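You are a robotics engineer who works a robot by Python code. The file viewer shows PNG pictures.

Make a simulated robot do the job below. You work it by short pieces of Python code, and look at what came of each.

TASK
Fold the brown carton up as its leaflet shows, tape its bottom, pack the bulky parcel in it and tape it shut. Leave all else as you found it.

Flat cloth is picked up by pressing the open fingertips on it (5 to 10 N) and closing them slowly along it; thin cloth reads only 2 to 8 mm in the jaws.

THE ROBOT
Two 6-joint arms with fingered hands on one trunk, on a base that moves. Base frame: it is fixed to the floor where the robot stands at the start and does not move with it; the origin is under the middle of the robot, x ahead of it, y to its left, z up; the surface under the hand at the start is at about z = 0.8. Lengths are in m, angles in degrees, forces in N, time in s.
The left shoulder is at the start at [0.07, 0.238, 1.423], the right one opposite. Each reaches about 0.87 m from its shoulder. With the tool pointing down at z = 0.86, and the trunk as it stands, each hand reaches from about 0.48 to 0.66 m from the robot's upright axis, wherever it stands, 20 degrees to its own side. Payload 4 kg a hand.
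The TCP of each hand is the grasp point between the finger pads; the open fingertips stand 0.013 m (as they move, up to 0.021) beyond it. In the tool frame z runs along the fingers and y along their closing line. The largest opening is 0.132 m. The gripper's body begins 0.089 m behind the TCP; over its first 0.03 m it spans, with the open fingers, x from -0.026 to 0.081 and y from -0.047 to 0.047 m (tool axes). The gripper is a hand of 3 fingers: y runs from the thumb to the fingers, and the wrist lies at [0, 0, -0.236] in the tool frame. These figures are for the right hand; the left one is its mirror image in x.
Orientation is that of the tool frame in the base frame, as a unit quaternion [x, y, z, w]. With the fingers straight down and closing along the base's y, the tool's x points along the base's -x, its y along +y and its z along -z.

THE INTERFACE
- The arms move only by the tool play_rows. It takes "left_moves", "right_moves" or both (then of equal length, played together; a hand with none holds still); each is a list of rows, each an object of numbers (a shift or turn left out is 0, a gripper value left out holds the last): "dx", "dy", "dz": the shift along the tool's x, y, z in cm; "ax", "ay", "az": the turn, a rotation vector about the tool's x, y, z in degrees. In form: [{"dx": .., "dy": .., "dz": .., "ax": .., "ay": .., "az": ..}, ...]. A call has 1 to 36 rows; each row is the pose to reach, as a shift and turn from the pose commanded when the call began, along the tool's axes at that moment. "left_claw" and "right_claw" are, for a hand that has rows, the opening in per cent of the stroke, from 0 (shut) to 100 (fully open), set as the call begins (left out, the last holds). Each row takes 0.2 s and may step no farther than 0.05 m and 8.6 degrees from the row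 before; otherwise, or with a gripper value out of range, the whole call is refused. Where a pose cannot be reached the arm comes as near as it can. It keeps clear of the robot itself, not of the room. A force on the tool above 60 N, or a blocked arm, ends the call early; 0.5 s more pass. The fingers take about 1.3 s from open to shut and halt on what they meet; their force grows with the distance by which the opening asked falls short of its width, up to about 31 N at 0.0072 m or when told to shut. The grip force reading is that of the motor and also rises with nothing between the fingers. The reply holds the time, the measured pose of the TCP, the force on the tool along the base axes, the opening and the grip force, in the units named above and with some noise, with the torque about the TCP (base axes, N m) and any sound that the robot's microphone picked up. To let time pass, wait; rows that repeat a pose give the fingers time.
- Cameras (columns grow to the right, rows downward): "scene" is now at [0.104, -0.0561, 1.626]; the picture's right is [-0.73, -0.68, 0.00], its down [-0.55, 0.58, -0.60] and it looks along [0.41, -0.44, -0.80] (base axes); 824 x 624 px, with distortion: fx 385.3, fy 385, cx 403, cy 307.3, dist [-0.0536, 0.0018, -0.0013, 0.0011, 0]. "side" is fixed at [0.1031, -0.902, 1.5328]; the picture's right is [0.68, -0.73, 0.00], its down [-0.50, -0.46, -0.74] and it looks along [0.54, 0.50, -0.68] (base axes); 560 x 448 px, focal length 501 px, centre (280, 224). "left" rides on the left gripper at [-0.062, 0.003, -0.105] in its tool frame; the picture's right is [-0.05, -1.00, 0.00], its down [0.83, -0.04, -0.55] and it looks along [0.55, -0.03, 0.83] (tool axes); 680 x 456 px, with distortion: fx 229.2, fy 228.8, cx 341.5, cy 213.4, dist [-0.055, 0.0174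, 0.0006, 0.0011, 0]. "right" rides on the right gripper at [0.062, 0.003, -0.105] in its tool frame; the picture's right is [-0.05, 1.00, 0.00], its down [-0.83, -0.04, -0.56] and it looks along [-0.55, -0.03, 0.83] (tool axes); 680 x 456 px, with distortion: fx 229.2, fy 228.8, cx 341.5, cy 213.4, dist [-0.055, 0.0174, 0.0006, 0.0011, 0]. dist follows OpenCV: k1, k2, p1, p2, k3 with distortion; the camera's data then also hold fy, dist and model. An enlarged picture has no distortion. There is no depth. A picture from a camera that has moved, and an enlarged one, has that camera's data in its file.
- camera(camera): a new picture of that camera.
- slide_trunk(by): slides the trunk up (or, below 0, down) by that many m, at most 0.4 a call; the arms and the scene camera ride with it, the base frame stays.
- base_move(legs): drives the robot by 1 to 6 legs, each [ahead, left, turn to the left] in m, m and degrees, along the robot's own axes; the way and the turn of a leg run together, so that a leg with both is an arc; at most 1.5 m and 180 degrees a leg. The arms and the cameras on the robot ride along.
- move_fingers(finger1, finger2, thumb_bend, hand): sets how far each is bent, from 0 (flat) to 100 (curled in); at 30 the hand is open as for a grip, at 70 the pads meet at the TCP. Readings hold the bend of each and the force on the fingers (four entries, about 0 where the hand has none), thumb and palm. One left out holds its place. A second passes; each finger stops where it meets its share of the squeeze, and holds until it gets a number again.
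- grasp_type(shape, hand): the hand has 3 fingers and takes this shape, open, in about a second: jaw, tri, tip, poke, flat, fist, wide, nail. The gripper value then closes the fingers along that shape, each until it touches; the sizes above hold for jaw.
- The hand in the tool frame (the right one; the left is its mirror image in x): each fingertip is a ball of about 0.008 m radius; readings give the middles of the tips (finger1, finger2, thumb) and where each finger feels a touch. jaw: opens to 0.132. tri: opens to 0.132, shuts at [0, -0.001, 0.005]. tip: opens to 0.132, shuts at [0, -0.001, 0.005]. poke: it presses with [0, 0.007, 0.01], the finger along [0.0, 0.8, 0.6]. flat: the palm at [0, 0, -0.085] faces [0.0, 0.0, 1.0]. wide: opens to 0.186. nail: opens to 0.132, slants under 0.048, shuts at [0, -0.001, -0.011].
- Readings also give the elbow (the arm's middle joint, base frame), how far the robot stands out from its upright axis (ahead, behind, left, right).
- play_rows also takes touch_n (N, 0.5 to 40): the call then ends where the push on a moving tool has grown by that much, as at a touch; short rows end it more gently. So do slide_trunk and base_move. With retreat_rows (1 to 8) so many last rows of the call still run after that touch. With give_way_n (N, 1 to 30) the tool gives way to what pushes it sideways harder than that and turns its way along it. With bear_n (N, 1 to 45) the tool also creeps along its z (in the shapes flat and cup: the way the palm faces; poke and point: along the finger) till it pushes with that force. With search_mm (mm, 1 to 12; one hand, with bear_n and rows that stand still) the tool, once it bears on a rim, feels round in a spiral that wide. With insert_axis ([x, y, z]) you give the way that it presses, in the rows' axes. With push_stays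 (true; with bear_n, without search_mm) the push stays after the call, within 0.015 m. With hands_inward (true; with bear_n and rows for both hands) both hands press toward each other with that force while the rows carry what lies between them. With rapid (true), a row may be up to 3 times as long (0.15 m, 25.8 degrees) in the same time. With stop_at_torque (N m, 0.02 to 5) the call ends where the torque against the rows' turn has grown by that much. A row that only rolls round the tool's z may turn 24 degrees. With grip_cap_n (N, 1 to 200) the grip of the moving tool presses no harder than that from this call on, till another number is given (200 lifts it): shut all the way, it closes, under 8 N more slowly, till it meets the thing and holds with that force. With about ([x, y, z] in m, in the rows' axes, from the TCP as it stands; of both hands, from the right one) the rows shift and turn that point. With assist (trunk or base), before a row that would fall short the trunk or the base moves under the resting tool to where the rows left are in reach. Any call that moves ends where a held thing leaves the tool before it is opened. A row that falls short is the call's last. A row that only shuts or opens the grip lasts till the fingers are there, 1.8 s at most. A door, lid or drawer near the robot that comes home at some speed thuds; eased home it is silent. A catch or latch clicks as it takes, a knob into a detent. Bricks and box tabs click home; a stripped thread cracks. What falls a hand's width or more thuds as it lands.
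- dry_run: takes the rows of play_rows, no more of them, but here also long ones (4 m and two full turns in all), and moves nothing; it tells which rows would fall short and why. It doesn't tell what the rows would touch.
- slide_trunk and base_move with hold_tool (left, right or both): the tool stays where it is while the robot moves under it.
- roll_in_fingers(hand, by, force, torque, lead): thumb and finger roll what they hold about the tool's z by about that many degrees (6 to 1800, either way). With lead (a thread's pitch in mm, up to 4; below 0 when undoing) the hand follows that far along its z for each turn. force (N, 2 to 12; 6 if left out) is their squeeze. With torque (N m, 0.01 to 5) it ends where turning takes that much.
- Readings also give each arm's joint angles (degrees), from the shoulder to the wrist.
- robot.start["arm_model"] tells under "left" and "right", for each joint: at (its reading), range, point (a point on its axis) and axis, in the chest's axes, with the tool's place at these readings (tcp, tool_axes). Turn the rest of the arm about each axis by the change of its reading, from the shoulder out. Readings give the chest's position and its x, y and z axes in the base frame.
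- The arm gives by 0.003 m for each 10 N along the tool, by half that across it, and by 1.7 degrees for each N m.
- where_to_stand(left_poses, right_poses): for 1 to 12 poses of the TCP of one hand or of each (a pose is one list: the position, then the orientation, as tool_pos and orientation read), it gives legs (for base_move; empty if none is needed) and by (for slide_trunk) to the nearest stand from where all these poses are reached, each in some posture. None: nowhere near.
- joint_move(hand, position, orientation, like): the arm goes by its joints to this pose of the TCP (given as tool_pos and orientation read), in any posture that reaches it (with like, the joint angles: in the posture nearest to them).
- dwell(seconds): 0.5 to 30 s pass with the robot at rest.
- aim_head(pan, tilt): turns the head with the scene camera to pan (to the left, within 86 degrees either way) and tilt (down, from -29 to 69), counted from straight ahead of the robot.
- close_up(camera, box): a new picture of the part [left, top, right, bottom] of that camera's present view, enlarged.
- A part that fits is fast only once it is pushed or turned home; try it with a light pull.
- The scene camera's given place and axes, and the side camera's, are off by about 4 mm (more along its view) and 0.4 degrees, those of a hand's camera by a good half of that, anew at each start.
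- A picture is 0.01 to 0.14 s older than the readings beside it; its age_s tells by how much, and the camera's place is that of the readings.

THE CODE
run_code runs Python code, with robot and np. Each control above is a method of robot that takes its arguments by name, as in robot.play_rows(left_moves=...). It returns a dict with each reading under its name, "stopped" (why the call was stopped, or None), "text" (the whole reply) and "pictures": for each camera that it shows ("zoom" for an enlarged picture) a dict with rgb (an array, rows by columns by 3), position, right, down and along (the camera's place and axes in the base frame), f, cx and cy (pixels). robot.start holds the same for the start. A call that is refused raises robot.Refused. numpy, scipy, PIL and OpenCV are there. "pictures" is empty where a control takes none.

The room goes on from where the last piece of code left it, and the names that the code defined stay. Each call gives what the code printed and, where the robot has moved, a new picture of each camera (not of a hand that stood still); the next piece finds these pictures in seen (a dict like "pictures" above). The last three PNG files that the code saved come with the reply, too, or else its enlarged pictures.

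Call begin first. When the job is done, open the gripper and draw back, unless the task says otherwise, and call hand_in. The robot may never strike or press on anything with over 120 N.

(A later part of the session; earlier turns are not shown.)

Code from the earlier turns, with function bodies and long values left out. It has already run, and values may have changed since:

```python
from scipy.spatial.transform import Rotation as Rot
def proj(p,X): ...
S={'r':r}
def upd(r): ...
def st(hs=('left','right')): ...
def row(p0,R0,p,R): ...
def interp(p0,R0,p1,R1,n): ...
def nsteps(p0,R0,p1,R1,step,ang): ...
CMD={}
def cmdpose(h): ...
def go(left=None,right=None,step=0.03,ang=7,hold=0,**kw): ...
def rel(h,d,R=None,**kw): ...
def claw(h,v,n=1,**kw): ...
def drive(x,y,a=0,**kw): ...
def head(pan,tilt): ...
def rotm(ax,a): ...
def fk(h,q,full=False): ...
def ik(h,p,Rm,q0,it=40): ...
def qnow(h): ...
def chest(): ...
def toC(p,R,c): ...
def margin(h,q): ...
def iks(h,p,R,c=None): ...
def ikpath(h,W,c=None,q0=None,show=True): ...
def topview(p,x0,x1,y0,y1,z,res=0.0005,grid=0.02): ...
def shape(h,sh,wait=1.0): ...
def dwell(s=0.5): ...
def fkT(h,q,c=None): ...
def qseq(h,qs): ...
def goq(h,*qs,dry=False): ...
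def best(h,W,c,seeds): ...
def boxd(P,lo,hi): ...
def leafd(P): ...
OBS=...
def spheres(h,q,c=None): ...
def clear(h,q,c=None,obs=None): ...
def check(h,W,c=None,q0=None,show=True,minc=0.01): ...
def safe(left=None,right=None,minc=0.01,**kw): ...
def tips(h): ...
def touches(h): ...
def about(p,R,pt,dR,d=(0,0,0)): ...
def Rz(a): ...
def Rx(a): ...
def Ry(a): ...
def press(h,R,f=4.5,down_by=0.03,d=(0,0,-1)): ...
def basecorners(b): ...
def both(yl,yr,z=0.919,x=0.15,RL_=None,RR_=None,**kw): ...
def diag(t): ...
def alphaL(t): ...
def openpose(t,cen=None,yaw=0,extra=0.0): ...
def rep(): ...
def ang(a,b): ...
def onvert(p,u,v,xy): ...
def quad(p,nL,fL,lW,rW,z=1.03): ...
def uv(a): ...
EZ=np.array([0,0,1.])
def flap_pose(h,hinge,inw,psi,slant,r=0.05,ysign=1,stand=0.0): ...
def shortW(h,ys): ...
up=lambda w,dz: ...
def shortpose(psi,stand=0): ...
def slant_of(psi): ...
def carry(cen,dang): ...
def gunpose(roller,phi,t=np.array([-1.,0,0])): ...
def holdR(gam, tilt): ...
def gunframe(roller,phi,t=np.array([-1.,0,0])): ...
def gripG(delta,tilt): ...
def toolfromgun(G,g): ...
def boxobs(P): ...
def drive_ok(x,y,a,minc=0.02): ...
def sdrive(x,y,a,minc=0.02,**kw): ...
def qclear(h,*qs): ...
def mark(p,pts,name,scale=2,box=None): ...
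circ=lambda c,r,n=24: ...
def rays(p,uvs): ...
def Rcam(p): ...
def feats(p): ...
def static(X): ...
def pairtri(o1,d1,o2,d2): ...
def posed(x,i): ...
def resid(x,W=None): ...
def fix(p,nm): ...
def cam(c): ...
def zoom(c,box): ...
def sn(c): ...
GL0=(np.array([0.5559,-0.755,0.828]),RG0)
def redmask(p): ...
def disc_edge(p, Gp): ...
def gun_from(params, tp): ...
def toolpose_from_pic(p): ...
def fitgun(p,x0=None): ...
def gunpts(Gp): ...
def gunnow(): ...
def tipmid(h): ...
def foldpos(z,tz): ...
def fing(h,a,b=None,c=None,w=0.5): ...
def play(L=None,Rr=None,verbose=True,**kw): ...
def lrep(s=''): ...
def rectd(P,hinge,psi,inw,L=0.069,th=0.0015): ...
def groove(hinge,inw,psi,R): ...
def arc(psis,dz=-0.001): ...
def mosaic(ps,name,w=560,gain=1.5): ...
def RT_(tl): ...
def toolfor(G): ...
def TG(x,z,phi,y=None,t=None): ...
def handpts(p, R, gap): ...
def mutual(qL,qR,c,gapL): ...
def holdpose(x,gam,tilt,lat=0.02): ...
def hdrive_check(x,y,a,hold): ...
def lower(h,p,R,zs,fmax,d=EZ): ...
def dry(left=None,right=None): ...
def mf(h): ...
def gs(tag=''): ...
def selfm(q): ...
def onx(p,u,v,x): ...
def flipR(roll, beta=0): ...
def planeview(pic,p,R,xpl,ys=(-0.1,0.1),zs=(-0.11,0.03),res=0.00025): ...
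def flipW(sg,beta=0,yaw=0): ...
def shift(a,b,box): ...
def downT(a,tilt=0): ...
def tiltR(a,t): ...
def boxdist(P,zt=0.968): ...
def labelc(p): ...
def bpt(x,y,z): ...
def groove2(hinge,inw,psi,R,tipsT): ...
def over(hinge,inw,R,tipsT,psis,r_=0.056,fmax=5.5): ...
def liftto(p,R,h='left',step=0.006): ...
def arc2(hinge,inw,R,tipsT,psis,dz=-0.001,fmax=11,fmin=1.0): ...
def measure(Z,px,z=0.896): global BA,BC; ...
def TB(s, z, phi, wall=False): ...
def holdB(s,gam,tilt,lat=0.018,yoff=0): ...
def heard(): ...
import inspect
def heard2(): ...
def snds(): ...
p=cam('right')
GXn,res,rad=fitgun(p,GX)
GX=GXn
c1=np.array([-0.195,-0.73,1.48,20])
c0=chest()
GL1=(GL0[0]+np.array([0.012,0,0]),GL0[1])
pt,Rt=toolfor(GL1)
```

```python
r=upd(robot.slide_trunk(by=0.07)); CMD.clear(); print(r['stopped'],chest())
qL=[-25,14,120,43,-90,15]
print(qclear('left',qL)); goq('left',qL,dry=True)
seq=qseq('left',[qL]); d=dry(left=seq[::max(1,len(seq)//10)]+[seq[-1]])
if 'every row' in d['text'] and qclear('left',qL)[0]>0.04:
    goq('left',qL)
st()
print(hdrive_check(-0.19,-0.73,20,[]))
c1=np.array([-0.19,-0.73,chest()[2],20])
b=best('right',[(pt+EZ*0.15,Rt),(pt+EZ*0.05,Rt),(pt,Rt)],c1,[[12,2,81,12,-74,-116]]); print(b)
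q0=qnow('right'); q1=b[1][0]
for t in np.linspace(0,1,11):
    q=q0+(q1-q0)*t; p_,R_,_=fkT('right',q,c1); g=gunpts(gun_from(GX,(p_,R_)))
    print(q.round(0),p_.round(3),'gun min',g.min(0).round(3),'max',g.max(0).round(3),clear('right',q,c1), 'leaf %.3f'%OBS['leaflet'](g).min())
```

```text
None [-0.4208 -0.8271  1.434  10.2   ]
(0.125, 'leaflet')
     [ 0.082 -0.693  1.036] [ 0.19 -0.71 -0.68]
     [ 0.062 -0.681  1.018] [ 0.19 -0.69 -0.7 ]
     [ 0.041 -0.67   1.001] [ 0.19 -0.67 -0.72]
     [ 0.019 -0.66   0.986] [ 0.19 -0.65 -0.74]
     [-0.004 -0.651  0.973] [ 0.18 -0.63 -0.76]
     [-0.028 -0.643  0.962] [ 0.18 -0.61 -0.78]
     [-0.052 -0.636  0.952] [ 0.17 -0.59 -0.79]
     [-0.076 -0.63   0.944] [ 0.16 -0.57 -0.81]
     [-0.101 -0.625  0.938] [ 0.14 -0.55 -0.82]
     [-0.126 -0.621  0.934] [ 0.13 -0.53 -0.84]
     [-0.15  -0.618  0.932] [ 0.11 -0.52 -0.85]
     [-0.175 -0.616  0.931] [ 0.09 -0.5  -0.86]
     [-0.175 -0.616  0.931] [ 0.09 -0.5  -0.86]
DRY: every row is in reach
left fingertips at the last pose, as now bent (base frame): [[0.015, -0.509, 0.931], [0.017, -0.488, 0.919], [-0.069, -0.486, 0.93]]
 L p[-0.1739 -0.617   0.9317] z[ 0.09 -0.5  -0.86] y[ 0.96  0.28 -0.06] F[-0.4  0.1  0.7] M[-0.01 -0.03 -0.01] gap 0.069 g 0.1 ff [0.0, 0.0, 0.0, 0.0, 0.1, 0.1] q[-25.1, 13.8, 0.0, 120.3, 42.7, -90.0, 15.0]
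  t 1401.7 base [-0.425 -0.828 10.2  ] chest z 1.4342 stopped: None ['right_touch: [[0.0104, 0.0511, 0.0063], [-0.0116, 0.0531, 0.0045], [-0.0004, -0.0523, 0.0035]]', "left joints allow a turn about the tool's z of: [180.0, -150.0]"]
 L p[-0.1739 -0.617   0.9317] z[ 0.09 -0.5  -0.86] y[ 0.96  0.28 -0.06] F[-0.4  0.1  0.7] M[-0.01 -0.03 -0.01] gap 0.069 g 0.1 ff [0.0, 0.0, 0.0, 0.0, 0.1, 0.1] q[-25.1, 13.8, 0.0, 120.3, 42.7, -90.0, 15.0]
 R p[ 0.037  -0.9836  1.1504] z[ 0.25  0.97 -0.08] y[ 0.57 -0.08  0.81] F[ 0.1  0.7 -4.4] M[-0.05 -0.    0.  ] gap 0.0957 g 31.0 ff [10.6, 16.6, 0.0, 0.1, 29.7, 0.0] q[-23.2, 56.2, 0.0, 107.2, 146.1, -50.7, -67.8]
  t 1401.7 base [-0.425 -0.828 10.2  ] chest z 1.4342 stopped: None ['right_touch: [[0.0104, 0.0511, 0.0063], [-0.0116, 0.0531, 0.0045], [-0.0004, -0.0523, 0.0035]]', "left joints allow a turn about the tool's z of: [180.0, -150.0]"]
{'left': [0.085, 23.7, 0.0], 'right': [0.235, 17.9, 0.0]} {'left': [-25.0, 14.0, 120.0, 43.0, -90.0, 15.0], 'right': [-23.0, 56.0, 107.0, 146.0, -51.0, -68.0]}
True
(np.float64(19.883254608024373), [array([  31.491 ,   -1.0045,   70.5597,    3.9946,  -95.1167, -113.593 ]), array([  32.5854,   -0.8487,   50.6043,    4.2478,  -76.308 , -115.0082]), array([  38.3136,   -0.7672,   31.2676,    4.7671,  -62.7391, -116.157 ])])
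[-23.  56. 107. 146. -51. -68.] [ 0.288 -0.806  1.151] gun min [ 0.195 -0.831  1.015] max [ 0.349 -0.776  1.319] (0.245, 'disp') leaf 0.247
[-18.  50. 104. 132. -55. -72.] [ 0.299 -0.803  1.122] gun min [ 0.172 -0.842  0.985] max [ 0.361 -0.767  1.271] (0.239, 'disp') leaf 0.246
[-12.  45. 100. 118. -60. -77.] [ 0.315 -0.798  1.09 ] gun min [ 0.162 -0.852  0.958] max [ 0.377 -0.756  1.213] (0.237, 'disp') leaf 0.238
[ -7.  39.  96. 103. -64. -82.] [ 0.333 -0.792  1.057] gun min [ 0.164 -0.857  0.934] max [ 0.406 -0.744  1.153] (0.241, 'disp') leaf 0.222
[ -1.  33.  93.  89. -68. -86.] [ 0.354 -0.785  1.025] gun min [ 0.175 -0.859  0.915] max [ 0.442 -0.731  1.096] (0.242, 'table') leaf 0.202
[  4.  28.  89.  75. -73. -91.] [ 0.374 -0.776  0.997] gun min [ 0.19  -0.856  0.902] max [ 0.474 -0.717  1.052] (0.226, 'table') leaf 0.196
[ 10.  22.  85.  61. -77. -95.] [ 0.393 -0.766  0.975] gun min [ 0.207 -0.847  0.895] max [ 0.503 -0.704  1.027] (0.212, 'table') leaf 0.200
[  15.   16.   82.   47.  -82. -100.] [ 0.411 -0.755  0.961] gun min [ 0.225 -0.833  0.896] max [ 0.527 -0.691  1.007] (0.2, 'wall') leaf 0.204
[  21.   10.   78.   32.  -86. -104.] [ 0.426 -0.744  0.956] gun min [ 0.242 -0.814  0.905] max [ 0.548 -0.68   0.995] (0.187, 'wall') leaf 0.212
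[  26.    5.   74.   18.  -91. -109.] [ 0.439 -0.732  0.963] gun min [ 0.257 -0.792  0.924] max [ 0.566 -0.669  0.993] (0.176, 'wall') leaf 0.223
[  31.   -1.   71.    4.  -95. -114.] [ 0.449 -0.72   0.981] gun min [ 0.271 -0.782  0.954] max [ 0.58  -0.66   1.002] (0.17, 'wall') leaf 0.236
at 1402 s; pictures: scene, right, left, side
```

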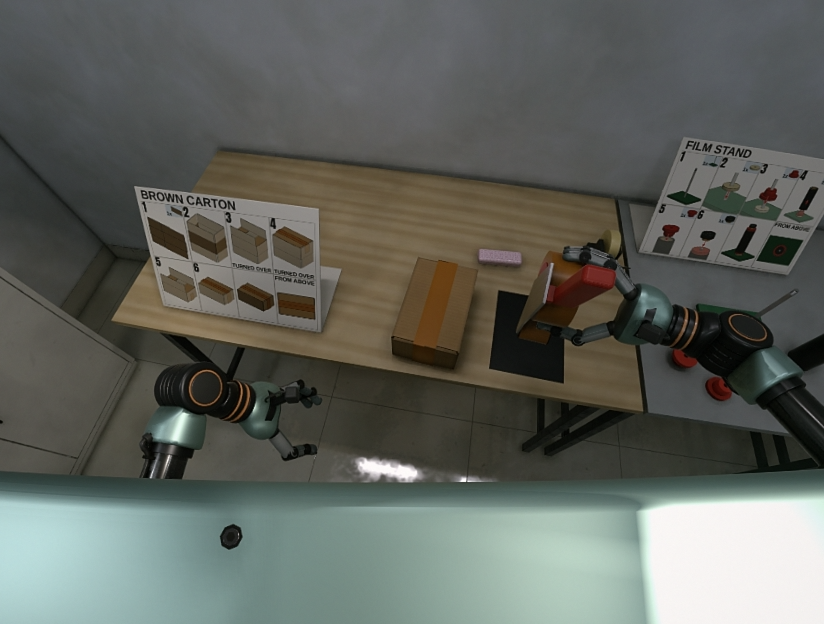

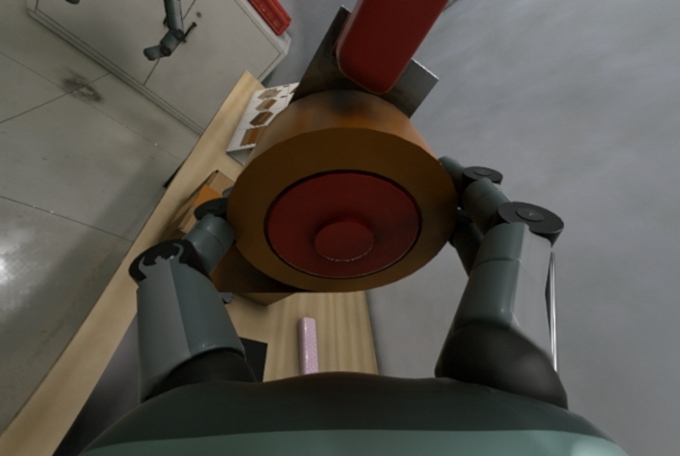

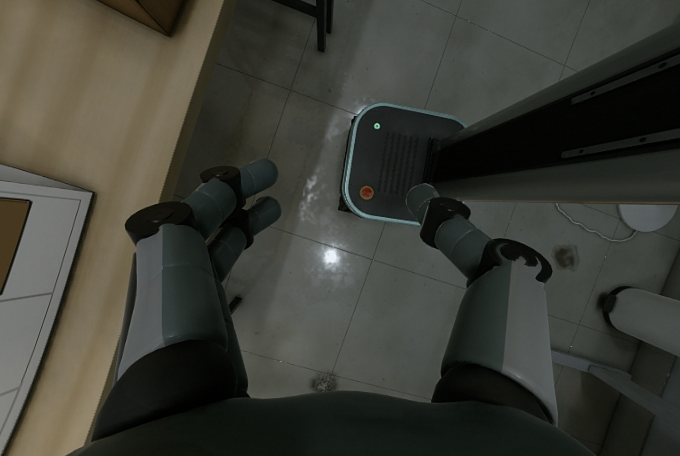

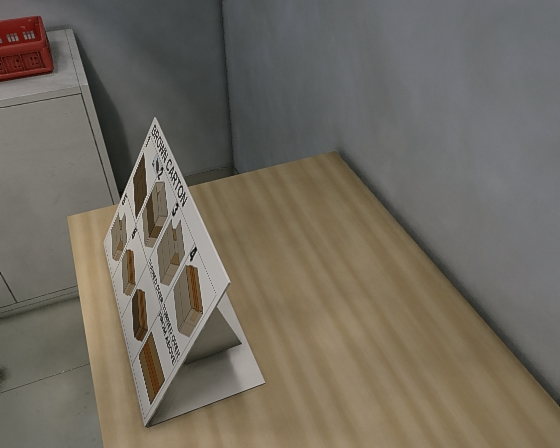

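```python
r=upd(robot.slide_trunk(by=0.10)); CMD.clear(); print(r['stopped'],chest())
qL=[-33,16,120,43,-90,15]
seq=qseq('left',[qL]); d=dry(left=seq)
if 'every row' in d['text']: goq('left',qL)
if hdrive_check(-0.19,-0.73,20,[]):
    r=drive(-0.19,-0.73,20)
gs('driven')
seq=qseq('right',[q1]); print(len(seq),qclear('right',q1)); print(min(gunpts(gun_from(GX,s_))[:,2].min() for s_ in seq))
d=dry(right=seq[::max(1,len(seq)//12)]+[seq[-1]])
```

```text
None [-0.4237 -0.827   1.4934 10.2   ]
DRY: every row is in reach
left fingertips at the last pose, as now bent (base frame): [[-0.057, -0.476, 0.957], [-0.056, -0.455, 0.946], [-0.14, -0.452, 0.969]]
 L p[-0.2533 -0.615   0.9639] z[-0.04 -0.5  -0.87] y[ 0.95  0.26 -0.19] F[-0.3  0.3 -0.1] M[ 0.02 -0.02 -0.01] gap 0.069 g 0.1 ff [0.0, 0.0, 0.1, 0.0, 0.1, 0.1] q[-33.9, 17.0, 0.0, 120.5, 43.8, -88.9, 15.1]
  t 1404.4 base [-0.425 -0.828 10.2  ] chest z 1.4934 stopped: None ['right_touch: [[0.0097, 0.0513, 0.0057], [-0.0104, 0.0529, 0.0048], [-0.0014, -0.0517, 0.0047]]', "left joints allow a turn about the tool's z of: [180.0, -150.0]"]
{'left': [0.156, 23.5, 0.0], 'right': [0.268, 18.6, 0.0]} {'left': [-34.0, 17.0, 120.0, 44.0, -89.0, 15.0], 'right': [-23.0, 56.0, 107.0, 145.0, -51.0, -68.0]}
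 L p[-0.0599 -0.4927  0.9653] z[ 0.05 -0.49 -0.87] y[ 0.89  0.42 -0.19] F[0.8 0.8 0.4] M[ 0.02 -0.   -0.02] gap 0.069 g 0.0 ff [0.1, 0.1, 0.0, 0.1, 0.0, 0.0] q[-33.8, 16.6, 0.0, 120.5, 43.4, -89.3, 15.1]
 R p[ 0.2884 -0.8082  1.2065] z[ 0.08  0.99 -0.08] y[0.58 0.02 0.82] F[ 0.5  0.1 -4.1] M[ 0.   -0.01  0.  ] gap 0.0957 g 31.2 ff [10.5, 17.2, 0.0, 0.0, 30.3, 0.0] q[-22.9, 55.6, 0.0, 106.8, 145.4, -51.2, -67.6]
  t 1407.1 base [-0.189 -0.728 19.6  ] chest z 1.4941 stopped: None ['right_touch: [[0.0103, 0.0503, 0.006], [-0.0107, 0.0532, 0.0049], [-0.001, -0.0517, 0.0049]]']
driven roller [ 0.2739 -0.8084  1.0834] phi 70.5 FR [0.5 0.1 0. ] MR [ 0.   -0.01  0.  ] FL [0.8 0.8 0.4] ffL [0.1, 0.1, 0.0, 0.1, 0.0, 0.0]  
36 (0.171, 'wall')
0.9534910003065903
DRY: every row is in reach
right fingertips at the last pose, as now bent (base frame): [[0.469, -0.794, 1.035], [0.49, -0.784, 1.039], [0.519, -0.897, 1.035]]
at 1407 s; pictures: scene, right, left, side
```

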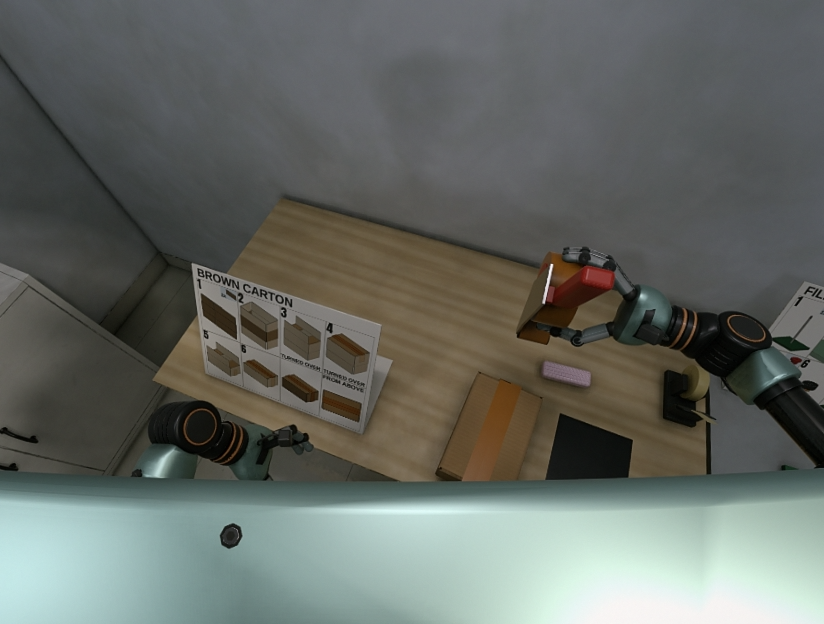

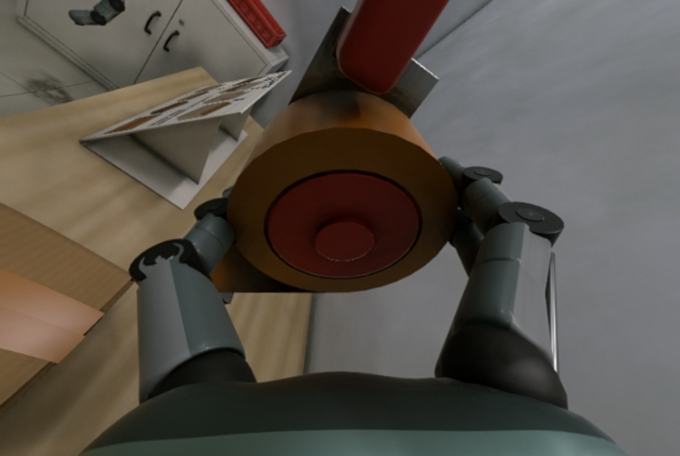

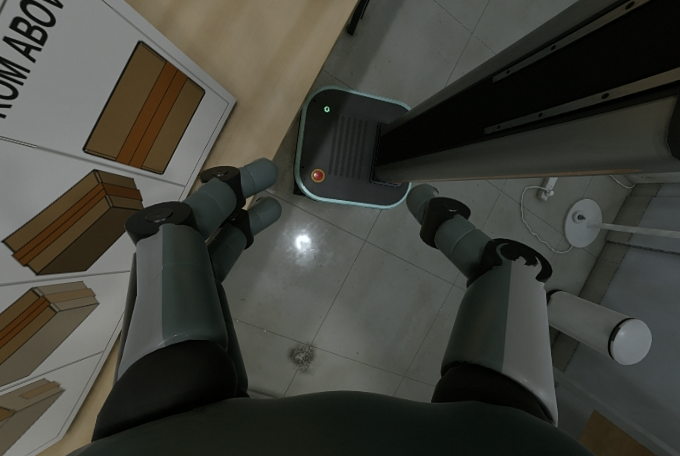

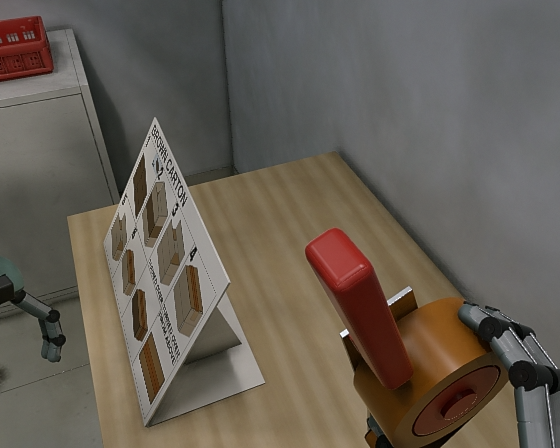

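```python
r=goq('right',q1); gs('flat')
p=cam('right'); GXn,res,rad=fitgun(p,GX); print(GX.round(1),GXn.round(1),res,rad); GX=GXn
G=gunnow(); print(G[0],G[1].as_matrix().round(3))
ps=cam('scene'); mark(ps,np.vstack([gunpts(G),gunpts(GL0)]),'s.png',box=[300,150,760,500])
```

```text
R p[ 0.4485 -0.7232  1.042 ] z[ 0.09  0.12 -0.99] y[-0.7   0.71  0.02] F[-0.6  0.7 -2.9] M[-0.01 -0.02  0.01] gap 0.0965 g 31.2 ff [11.0, 18.6, 0.0, 0.0, 29.1, 0.0] q[30.6, -0.6, 0.0, 72.6, 4.1, -96.1, -113.5]
  t 1415.4 base [-0.189 -0.728 19.6  ] chest z 1.4932 stopped: None ['right_touch: [[0.0093, 0.052, 0.0053], [-0.0104, 0.0542, 0.006], [-0.0014, -0.0507, 0.0049]]', "right joints allow a turn about the tool's z of: [280.0, -50.0]"]
flat roller [ 0.5669 -0.7596  1.0391] phi -0.0 FR [-0.6  0.7  1.2] MR [-0.01 -0.02  0.01] FL [-0.2 -1.   0.8] ffL [0.0, 0.0, 0.0, 0.0, 0.0, 0.0]  
[  1.5 -13.6  -0.1  -6.7   0.9  -0.3] [  1.7 -15.8  -0.1  -7.2   1.9   0.3] 0.3288057744851627 37.32657120140075
[ 0.5665 -0.7586  1.0409] [[-0.987 -0.157  0.03 ]
 [-0.157  0.987  0.021]
 [-0.033  0.016 -0.999]]
at 1415 s; pictures: scene, right, side, s.png
```

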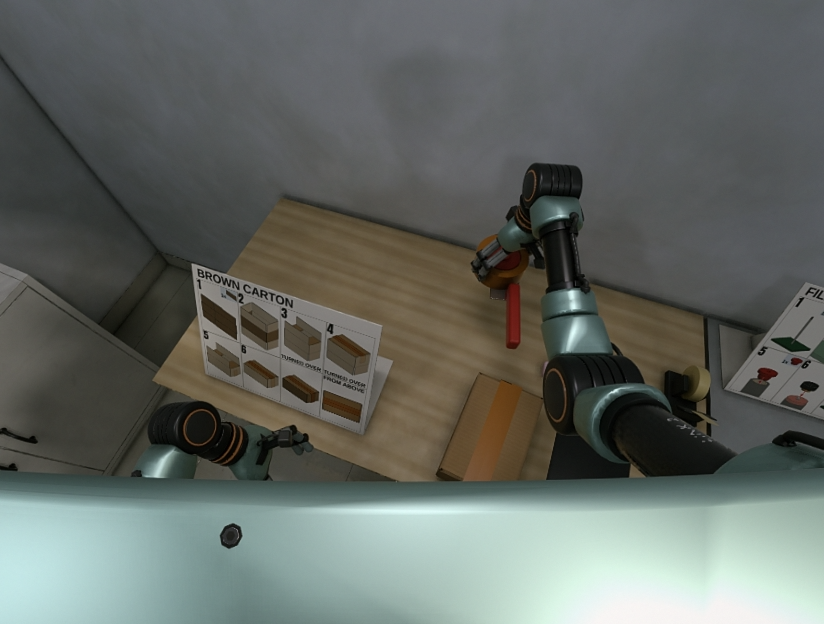

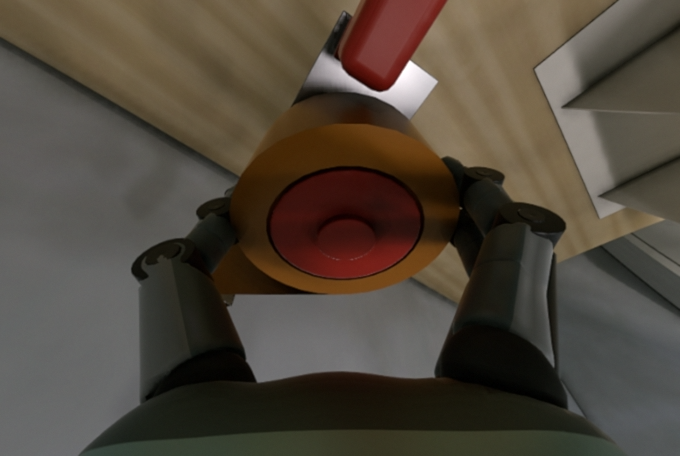

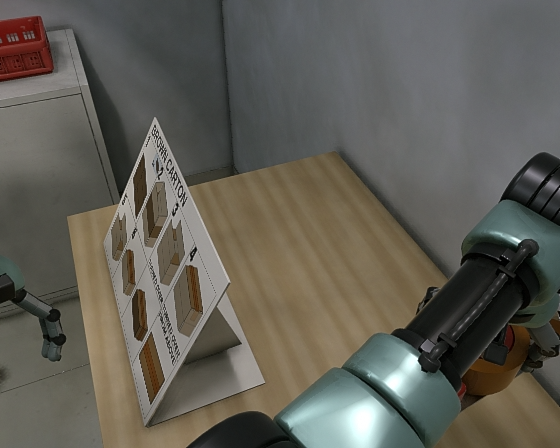

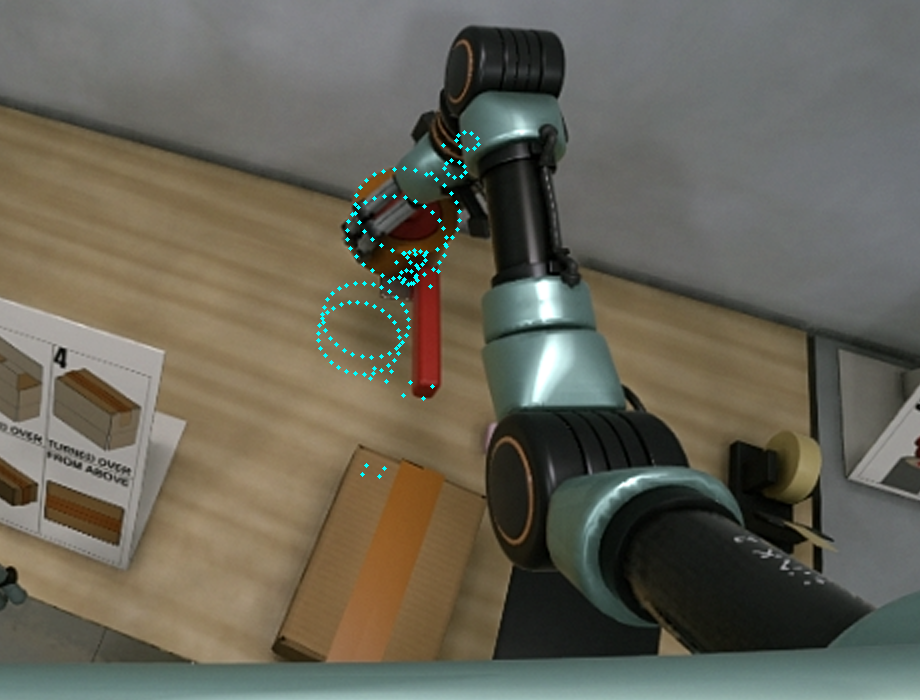

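```python
r=upd(robot.slide_trunk(by=-0.065)); CMD.clear(); print(r['stopped'],chest())
GL1=(GL0[0]+np.array([0.015,0,0]),GL0[1])
pt,Rt=toolfor(GL1)
print(check('right',[(pt+EZ*0.10,Rt),(pt,Rt)])[0]); d=dry(right=[(pt+EZ*0.10,Rt),(pt-EZ*0.005,Rt)])
liftto(pt+EZ*0.10,Rt,h='right',step=0.015); gs('hover')
p=cam('right'); GXn,res,rad=fitgun(p,GX); print(GX.round(1),GXn.round(1),res,rad); GX=GXn
G=gunnow(); print(G[0],G[1].as_matrix().round(3))
Z=zoom('scene',[430,250,590,430]); mark(Z,gunpts(G),'s.png',scale=1)
```

```text
None [-0.1901 -0.7259  1.4283 19.6   ]
    r [ 0.453 -0.721  0.932] q [  34.   -1.   59.    3.  -88. -115.] err 0.000 mg 21 jump 5 clear (0.162, 'wall')
    r [ 0.453 -0.721  0.832] q [  42.   -1.   26.    4.  -63. -116.] err 0.000 mg 22 jump 11 clear (0.106, 'table')
True
DRY: every row is in reach
right fingertips at the last pose, as now bent (base frame): [[0.473, -0.793, 0.823], [0.495, -0.782, 0.825], [0.524, -0.895, 0.82]]
hover roller [ 0.571  -0.755   0.9291] phi 0.0 FR [ 0.6  0.1 -0.7] MR [ 0.01 -0.04  0.  ] FL [0.4 0.6 0.3] ffL [0.0, 0.0, 0.1, 0.0, 0.0, 0.0]  
[  1.7 -15.8  -0.1  -7.2   1.9   0.3] [  1.8 -16.   -0.1  -7.3   2.    0.3] 0.29140805558505734 37.32423461537026
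[ 0.571  -0.755   0.9294] [[-0.987 -0.163  0.003]
 [-0.163  0.987  0.003]
 [-0.003  0.002 -1.   ]]
at 1418 s; pictures: scene, right, left, side, s.png
```

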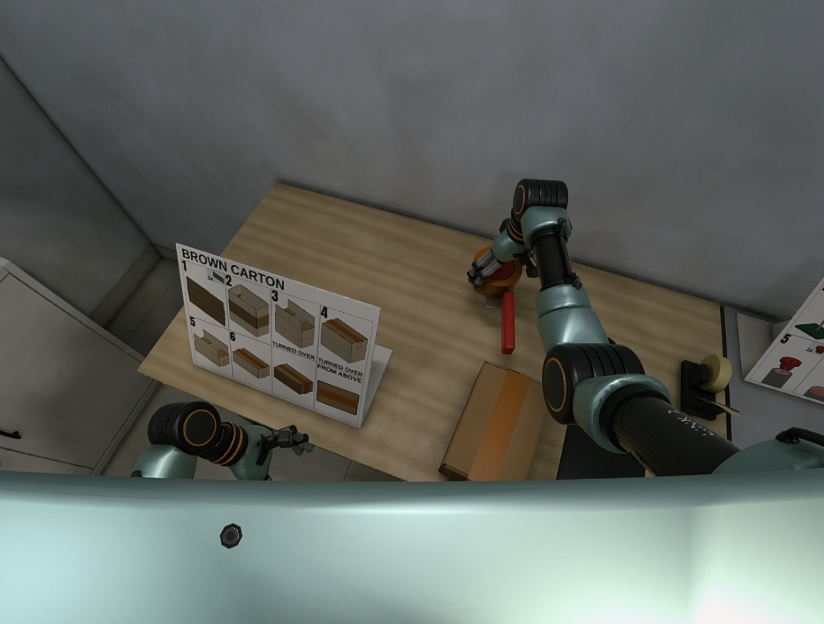

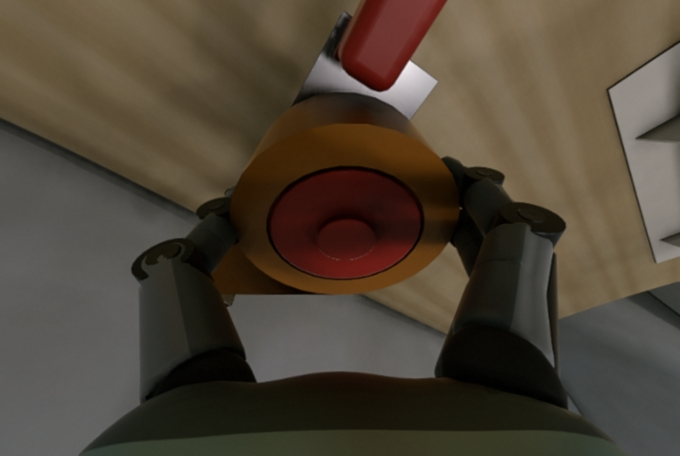

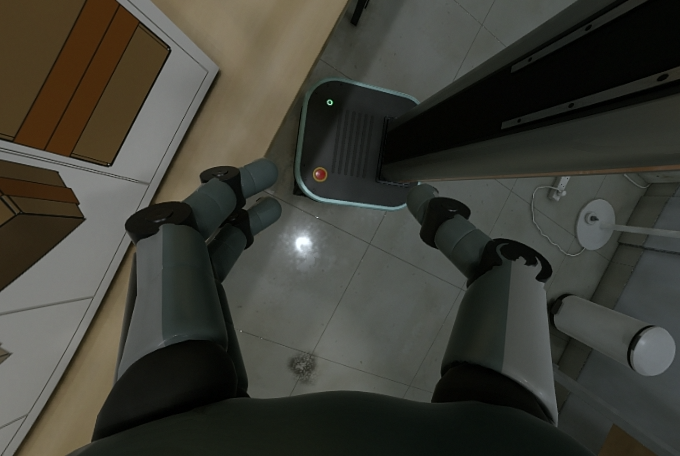

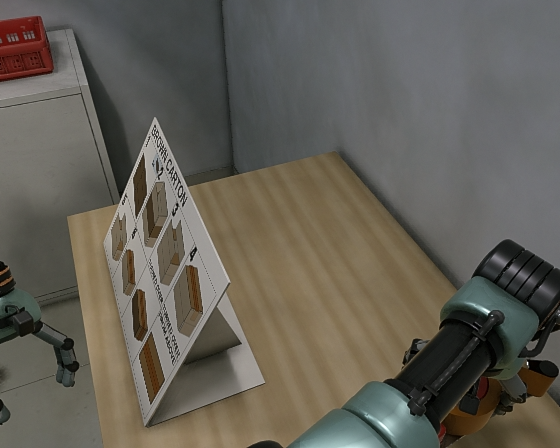

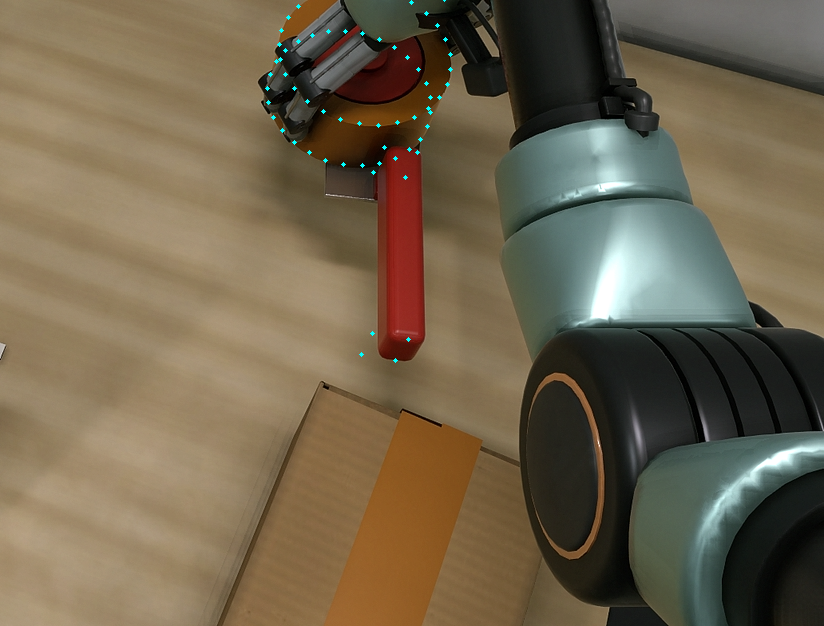

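```python
pt,Rt=toolfor(GL1)
lower('right',pt,Rt,[0.07,0.04,0.02,0.012,0.008,0.005,0.003,0.0015,0.0,-0.0015,-0.003,-0.0045,-0.006],0.5)
gs('down')
```

```text
0.07 [ 0.4529 -0.7185  0.902 ] [ 0.1  0.1 -4.4] [11.0, 18.8, 0.1, 0.1, 29.2, 0.0]
0.04 [ 0.4519 -0.7205  0.8721] [ 0.2  0.  -4.5] [10.7, 18.8, 0.0, 0.0, 28.8, 0.0]
0.02 [ 0.4528 -0.7208  0.8522] [ 0.  -0.3 -4. ] [10.8, 18.8, 0.0, 0.1, 28.9, 0.0]
0.012 [ 0.4521 -0.7202  0.8446] [ 0.1  0.3 -4. ] [10.7, 18.8, 0.0, 0.0, 28.9, 0.0]
0.008 [ 0.4522 -0.7189  0.8394] [-0.2 -0.  -4.4] [10.7, 18.8, 0.0, 0.0, 29.0, 0.0]
0.005 [ 0.4515 -0.7202  0.836 ] [ 0.3  0.3 -3.9] [10.7, 18.7, 0.1, 0.1, 28.9, 0.0]
0.003 [ 0.4508 -0.7199  0.8337] [ 0.3 -0.3 -3.8] [10.7, 18.8, 0.0, 0.0, 28.9, 0.1]
0.0015 [ 0.4527 -0.719   0.8323] [ 0.1  0.  -3.6] [10.7, 18.9, 0.0, 0.0, 28.9, 0.1]
0.0 [ 0.4533 -0.7193  0.8321] [-0.4  0.3 -0.4] [10.9, 19.0, 0.0, 0.0, 28.5, 0.0]
-0.0015 [ 0.4531 -0.7198  0.8321] [-0.3  1.4  3.7] [10.8, 19.2, 0.1, 0.0, 28.1, 0.0]
down roller [ 0.5713 -0.7544  0.828 ] phi -0.1 FR [-0.3  1.4  7.8] MR [-0.14 -0.16 -0.01] FL [-0.   0.1 -0.1] ffL [0.0, 0.0, 0.0, 0.0, 0.1, 0.0]
at 1431 s; pictures: scene, right, side
```

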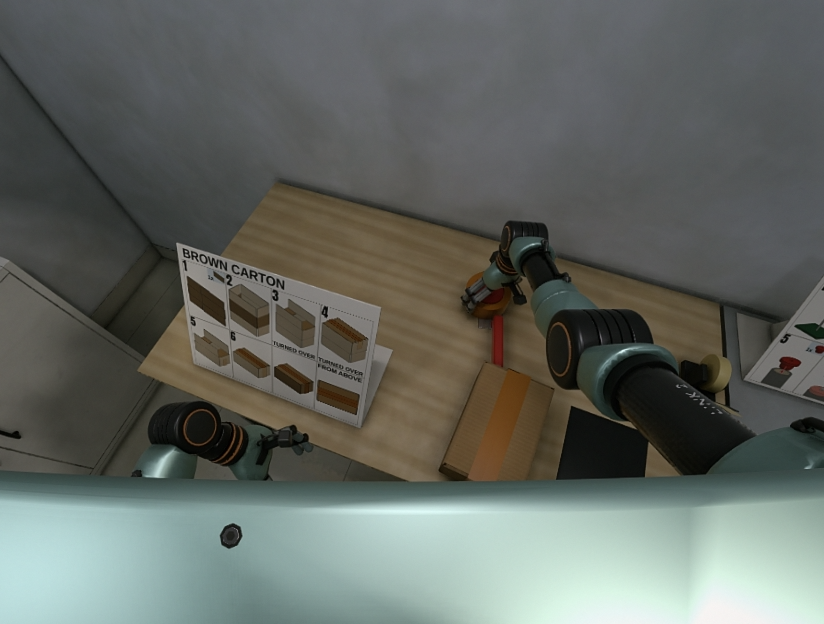

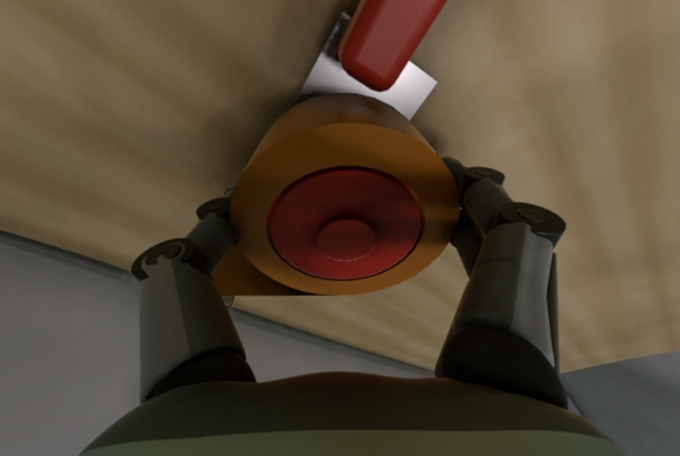

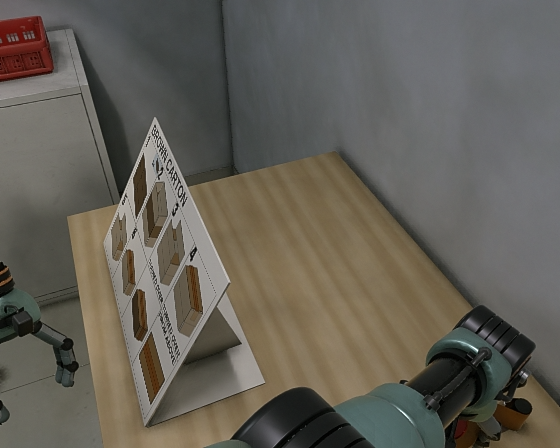

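```python
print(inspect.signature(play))
go(right=(pt-EZ*0.0003,Rt),step=0.004,hold=2,verbose=False); print(mf('right'))
r=go(right=(pt-EZ*0.0003,Rt),hold=7,right_claw=100,verbose=False); print(r['stopped'],S['r']['right_finger_gap'],mf('right'),S['r']['right_finger forces'],snds())
if S['r']['right_finger_gap']>0.12:
    ax=-Rt.apply([0,0,1.])
    for dz in (0.015,0.035,0.06):
        r=go(right=(pt+(ax+EZ)/2*dz,Rt),step=0.006,hold=2,verbose=False); print(dz,r['stopped'],mf('right').round(1),S['r']['right_finger forces'],snds())
        if np.linalg.norm(mf('right'))>2.5: break
```

```text
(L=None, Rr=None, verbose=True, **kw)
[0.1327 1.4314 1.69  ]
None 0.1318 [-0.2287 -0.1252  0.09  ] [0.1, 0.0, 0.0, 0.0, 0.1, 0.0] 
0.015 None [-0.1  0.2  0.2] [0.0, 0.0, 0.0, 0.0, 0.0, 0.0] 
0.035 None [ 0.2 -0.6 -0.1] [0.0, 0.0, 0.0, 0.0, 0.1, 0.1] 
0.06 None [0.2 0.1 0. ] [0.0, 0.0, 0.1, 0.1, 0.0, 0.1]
at 1440 s; pictures: scene, right, side
```

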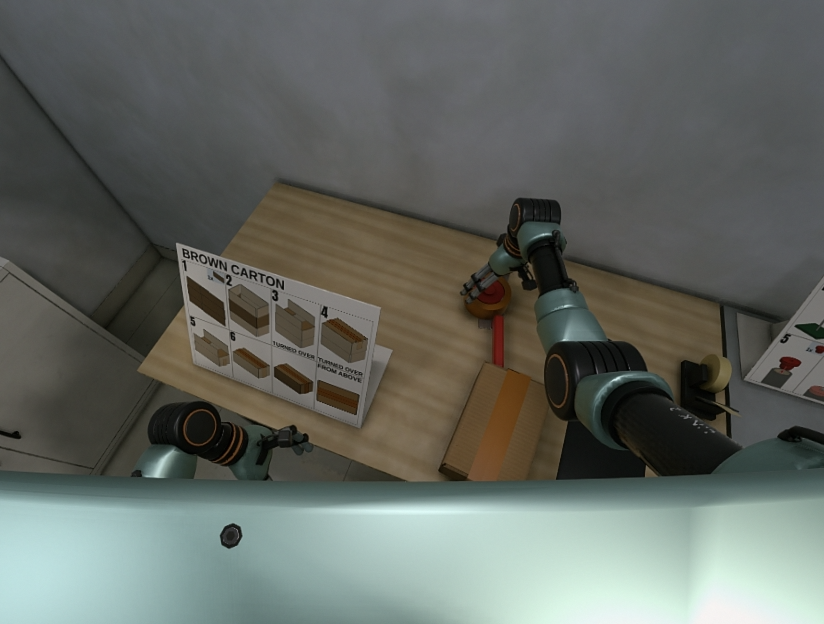

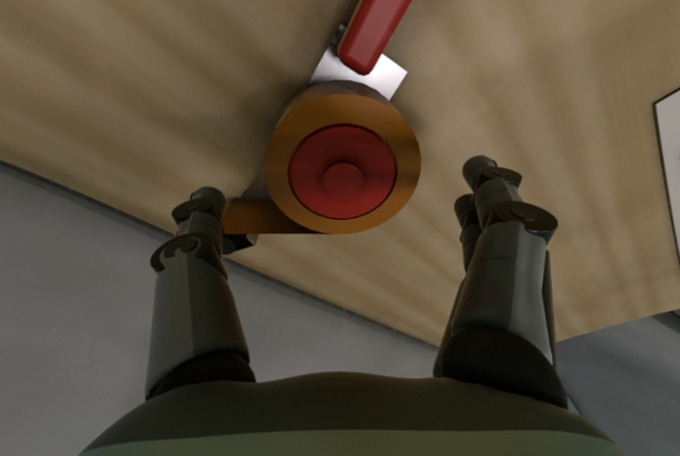

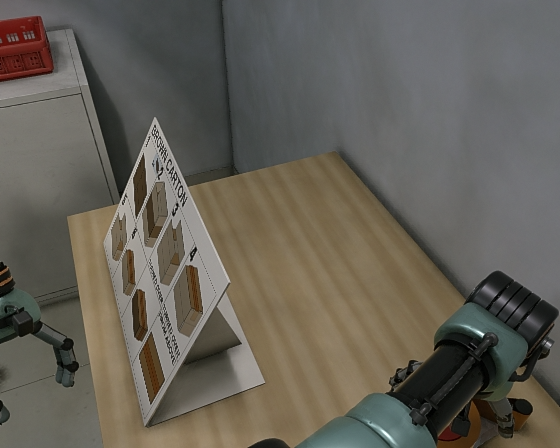

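```python
liftto(np.array([0.43,-0.76,0.99]),Rt,h='right',step=0.02)
q=qnow('right'); print(q)
Rv=Rot.from_matrix(np.array([[1,0,0],[0,-1,0],[0,0,-1.]]))
b=best('right',[(np.array([0.42,-0.83,0.98]),Rv)],chest(),[np.r_[q[:5],110],np.r_[q[:5],90]]); print(b)
qv=b[1][0]; print(qclear('right',qv)); goq('right',qv,dry=True)
seq=qseq('right',[qv]); d=dry(right=seq[::max(1,len(seq)//14)]+[seq[-1]])
if 'every row' in d['text'] and qclear('right',qv)[0]>0.06:
    goq('right',qv)
    p=cam('right'); uv_=proj(p,[bpt(0.11,0,0.85)])[0]; print(uv_)
    Z=robot.close_up(camera='right',box=[int(uv_[0]-90),int(uv_[1]-70),int(uv_[0]+90),int(uv_[1]+50)])
```

```text
[  27.2    3.    80.5    7.2 -103.  -114.2]
(np.float64(8.73733137302392), [array([  25.1918,    9.5437,   80.8466,    9.0369, -106.2627,  108.0437])])
(0.15, 'wall')
     [ 0.427 -0.762  0.992] [ 0.05  0.1  -0.99]
     [ 0.426 -0.771  0.99 ] [ 0.05  0.08 -1.  ]
     [ 0.425 -0.78   0.988] [ 0.04  0.07 -1.  ]
     [ 0.425 -0.788  0.986] [ 0.03  0.06 -1.  ]
     [ 0.424 -0.797  0.985] [ 0.03  0.05 -1.  ]
     [ 0.423 -0.805  0.983] [ 0.02  0.03 -1.  ]
     [ 0.422 -0.814  0.982] [ 0.01  0.02 -1.  ]
     [ 0.421 -0.823  0.981] [ 0.01  0.01 -1.  ]
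     [ 0.42 -0.83  0.98] [ 0. -0. -1.]
DRY: right hand would fall short: row 12, 13, 14, 15 (row 12: joint 6 at its end (1 is at the shoulder); short by 0.002 m and 122.0 degrees; another posture of the arm reaches the last pose; with assist the robot looks for a place from which the rows are in reach)
right fingertips at the last pose, as now bent (base frame): [[0.412, -1.002, 0.975], [0.39, -0.993, 0.975], [0.462, -0.861, 0.976]]
at 1441 s; pictures: scene, right, side
```

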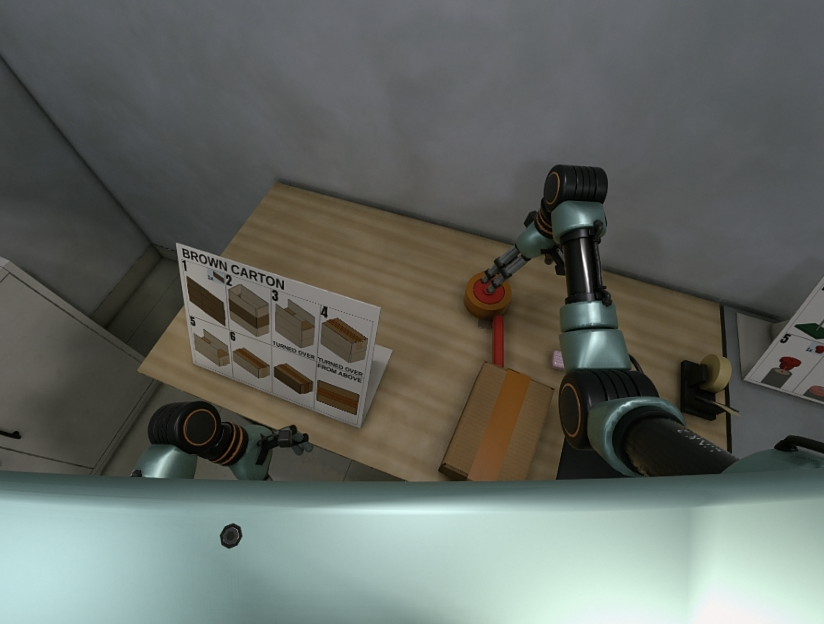

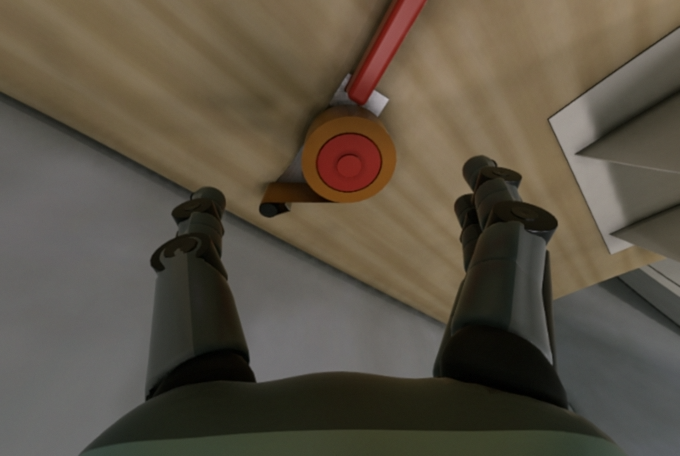

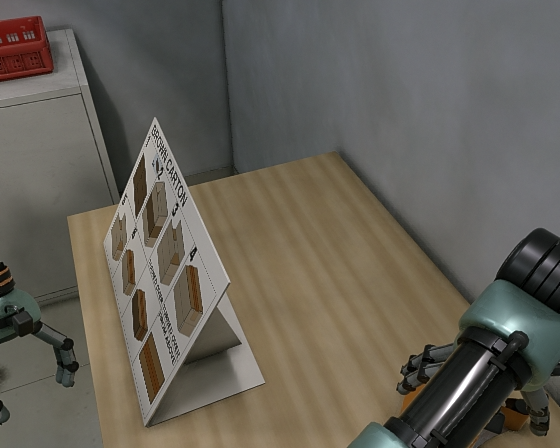

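```python
q=qnow('right')
for qq in ((q+qv)/2,qv):
    seq=qseq('right',[qq]); d=dry(right=seq[::max(1,len(seq)//14)]+[seq[-1]])
    if 'every row' in d['text'] and qclear('right',qq)[0]>0.06: goq('right',qq)
    else: break
p=cam('right'); uv_=proj(p,[bpt(0.11,0,0.85)])[0]; print(uv_)
Z=robot.close_up(camera='right',box=[int(uv_[0]-90),int(uv_[1]-70),int(uv_[0]+90),int(uv_[1]+50)])
```

```text
DRY: every row is in reach
right fingertips at the last pose, as now bent (base frame): [[0.523, -0.89, 0.984], [0.523, -0.914, 0.983], [0.374, -0.897, 0.978]]
 R p[ 0.4262 -0.7958  0.986 ] z[ 0.03  0.05 -1.  ] y[0.92 0.38 0.05] F[-0.3  0.4 -0.9] M[0.01 0.05 0.03] gap 0.1318 g 0.1 ff [0.0, 0.0, 0.0, 0.0, 0.0, 0.1] q[26.0, 6.5, 0.0, 81.6, 8.3, -104.9, -3.0]
  t 1447.2 base [-0.189 -0.728 19.6  ] chest z 1.4285 stopped: None ["right joints allow a turn about the tool's z of: [170.0, -170.0]"]
DRY: every row is in reach
right fingertips at the last pose, as now bent (base frame): [[0.409, -1.001, 0.974], [0.388, -0.991, 0.974], [0.46, -0.86, 0.975]]
 R p[ 0.4197 -0.83    0.9793] z[-0.  0. -1.] y[-0. -1. -0.] F[-0.5  0.2  0.7] M[ 0.02 -0.04  0.  ] gap 0.1318 g 0.0 ff [0.0, 0.1, 0.1, 0.0, 0.1, 0.1] q[24.6, 9.8, 0.0, 81.9, 9.5, -106.5, 108.7]
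  t 1453.3 base [-0.189 -0.728 19.6  ] chest z 1.4285 stopped: None ["right joints allow a turn about the tool's z of: [60.0, -280.0]"]
[340.1974 256.7467]
at 1453 s; pictures: scene, right, side, 1197_zoom.png
```

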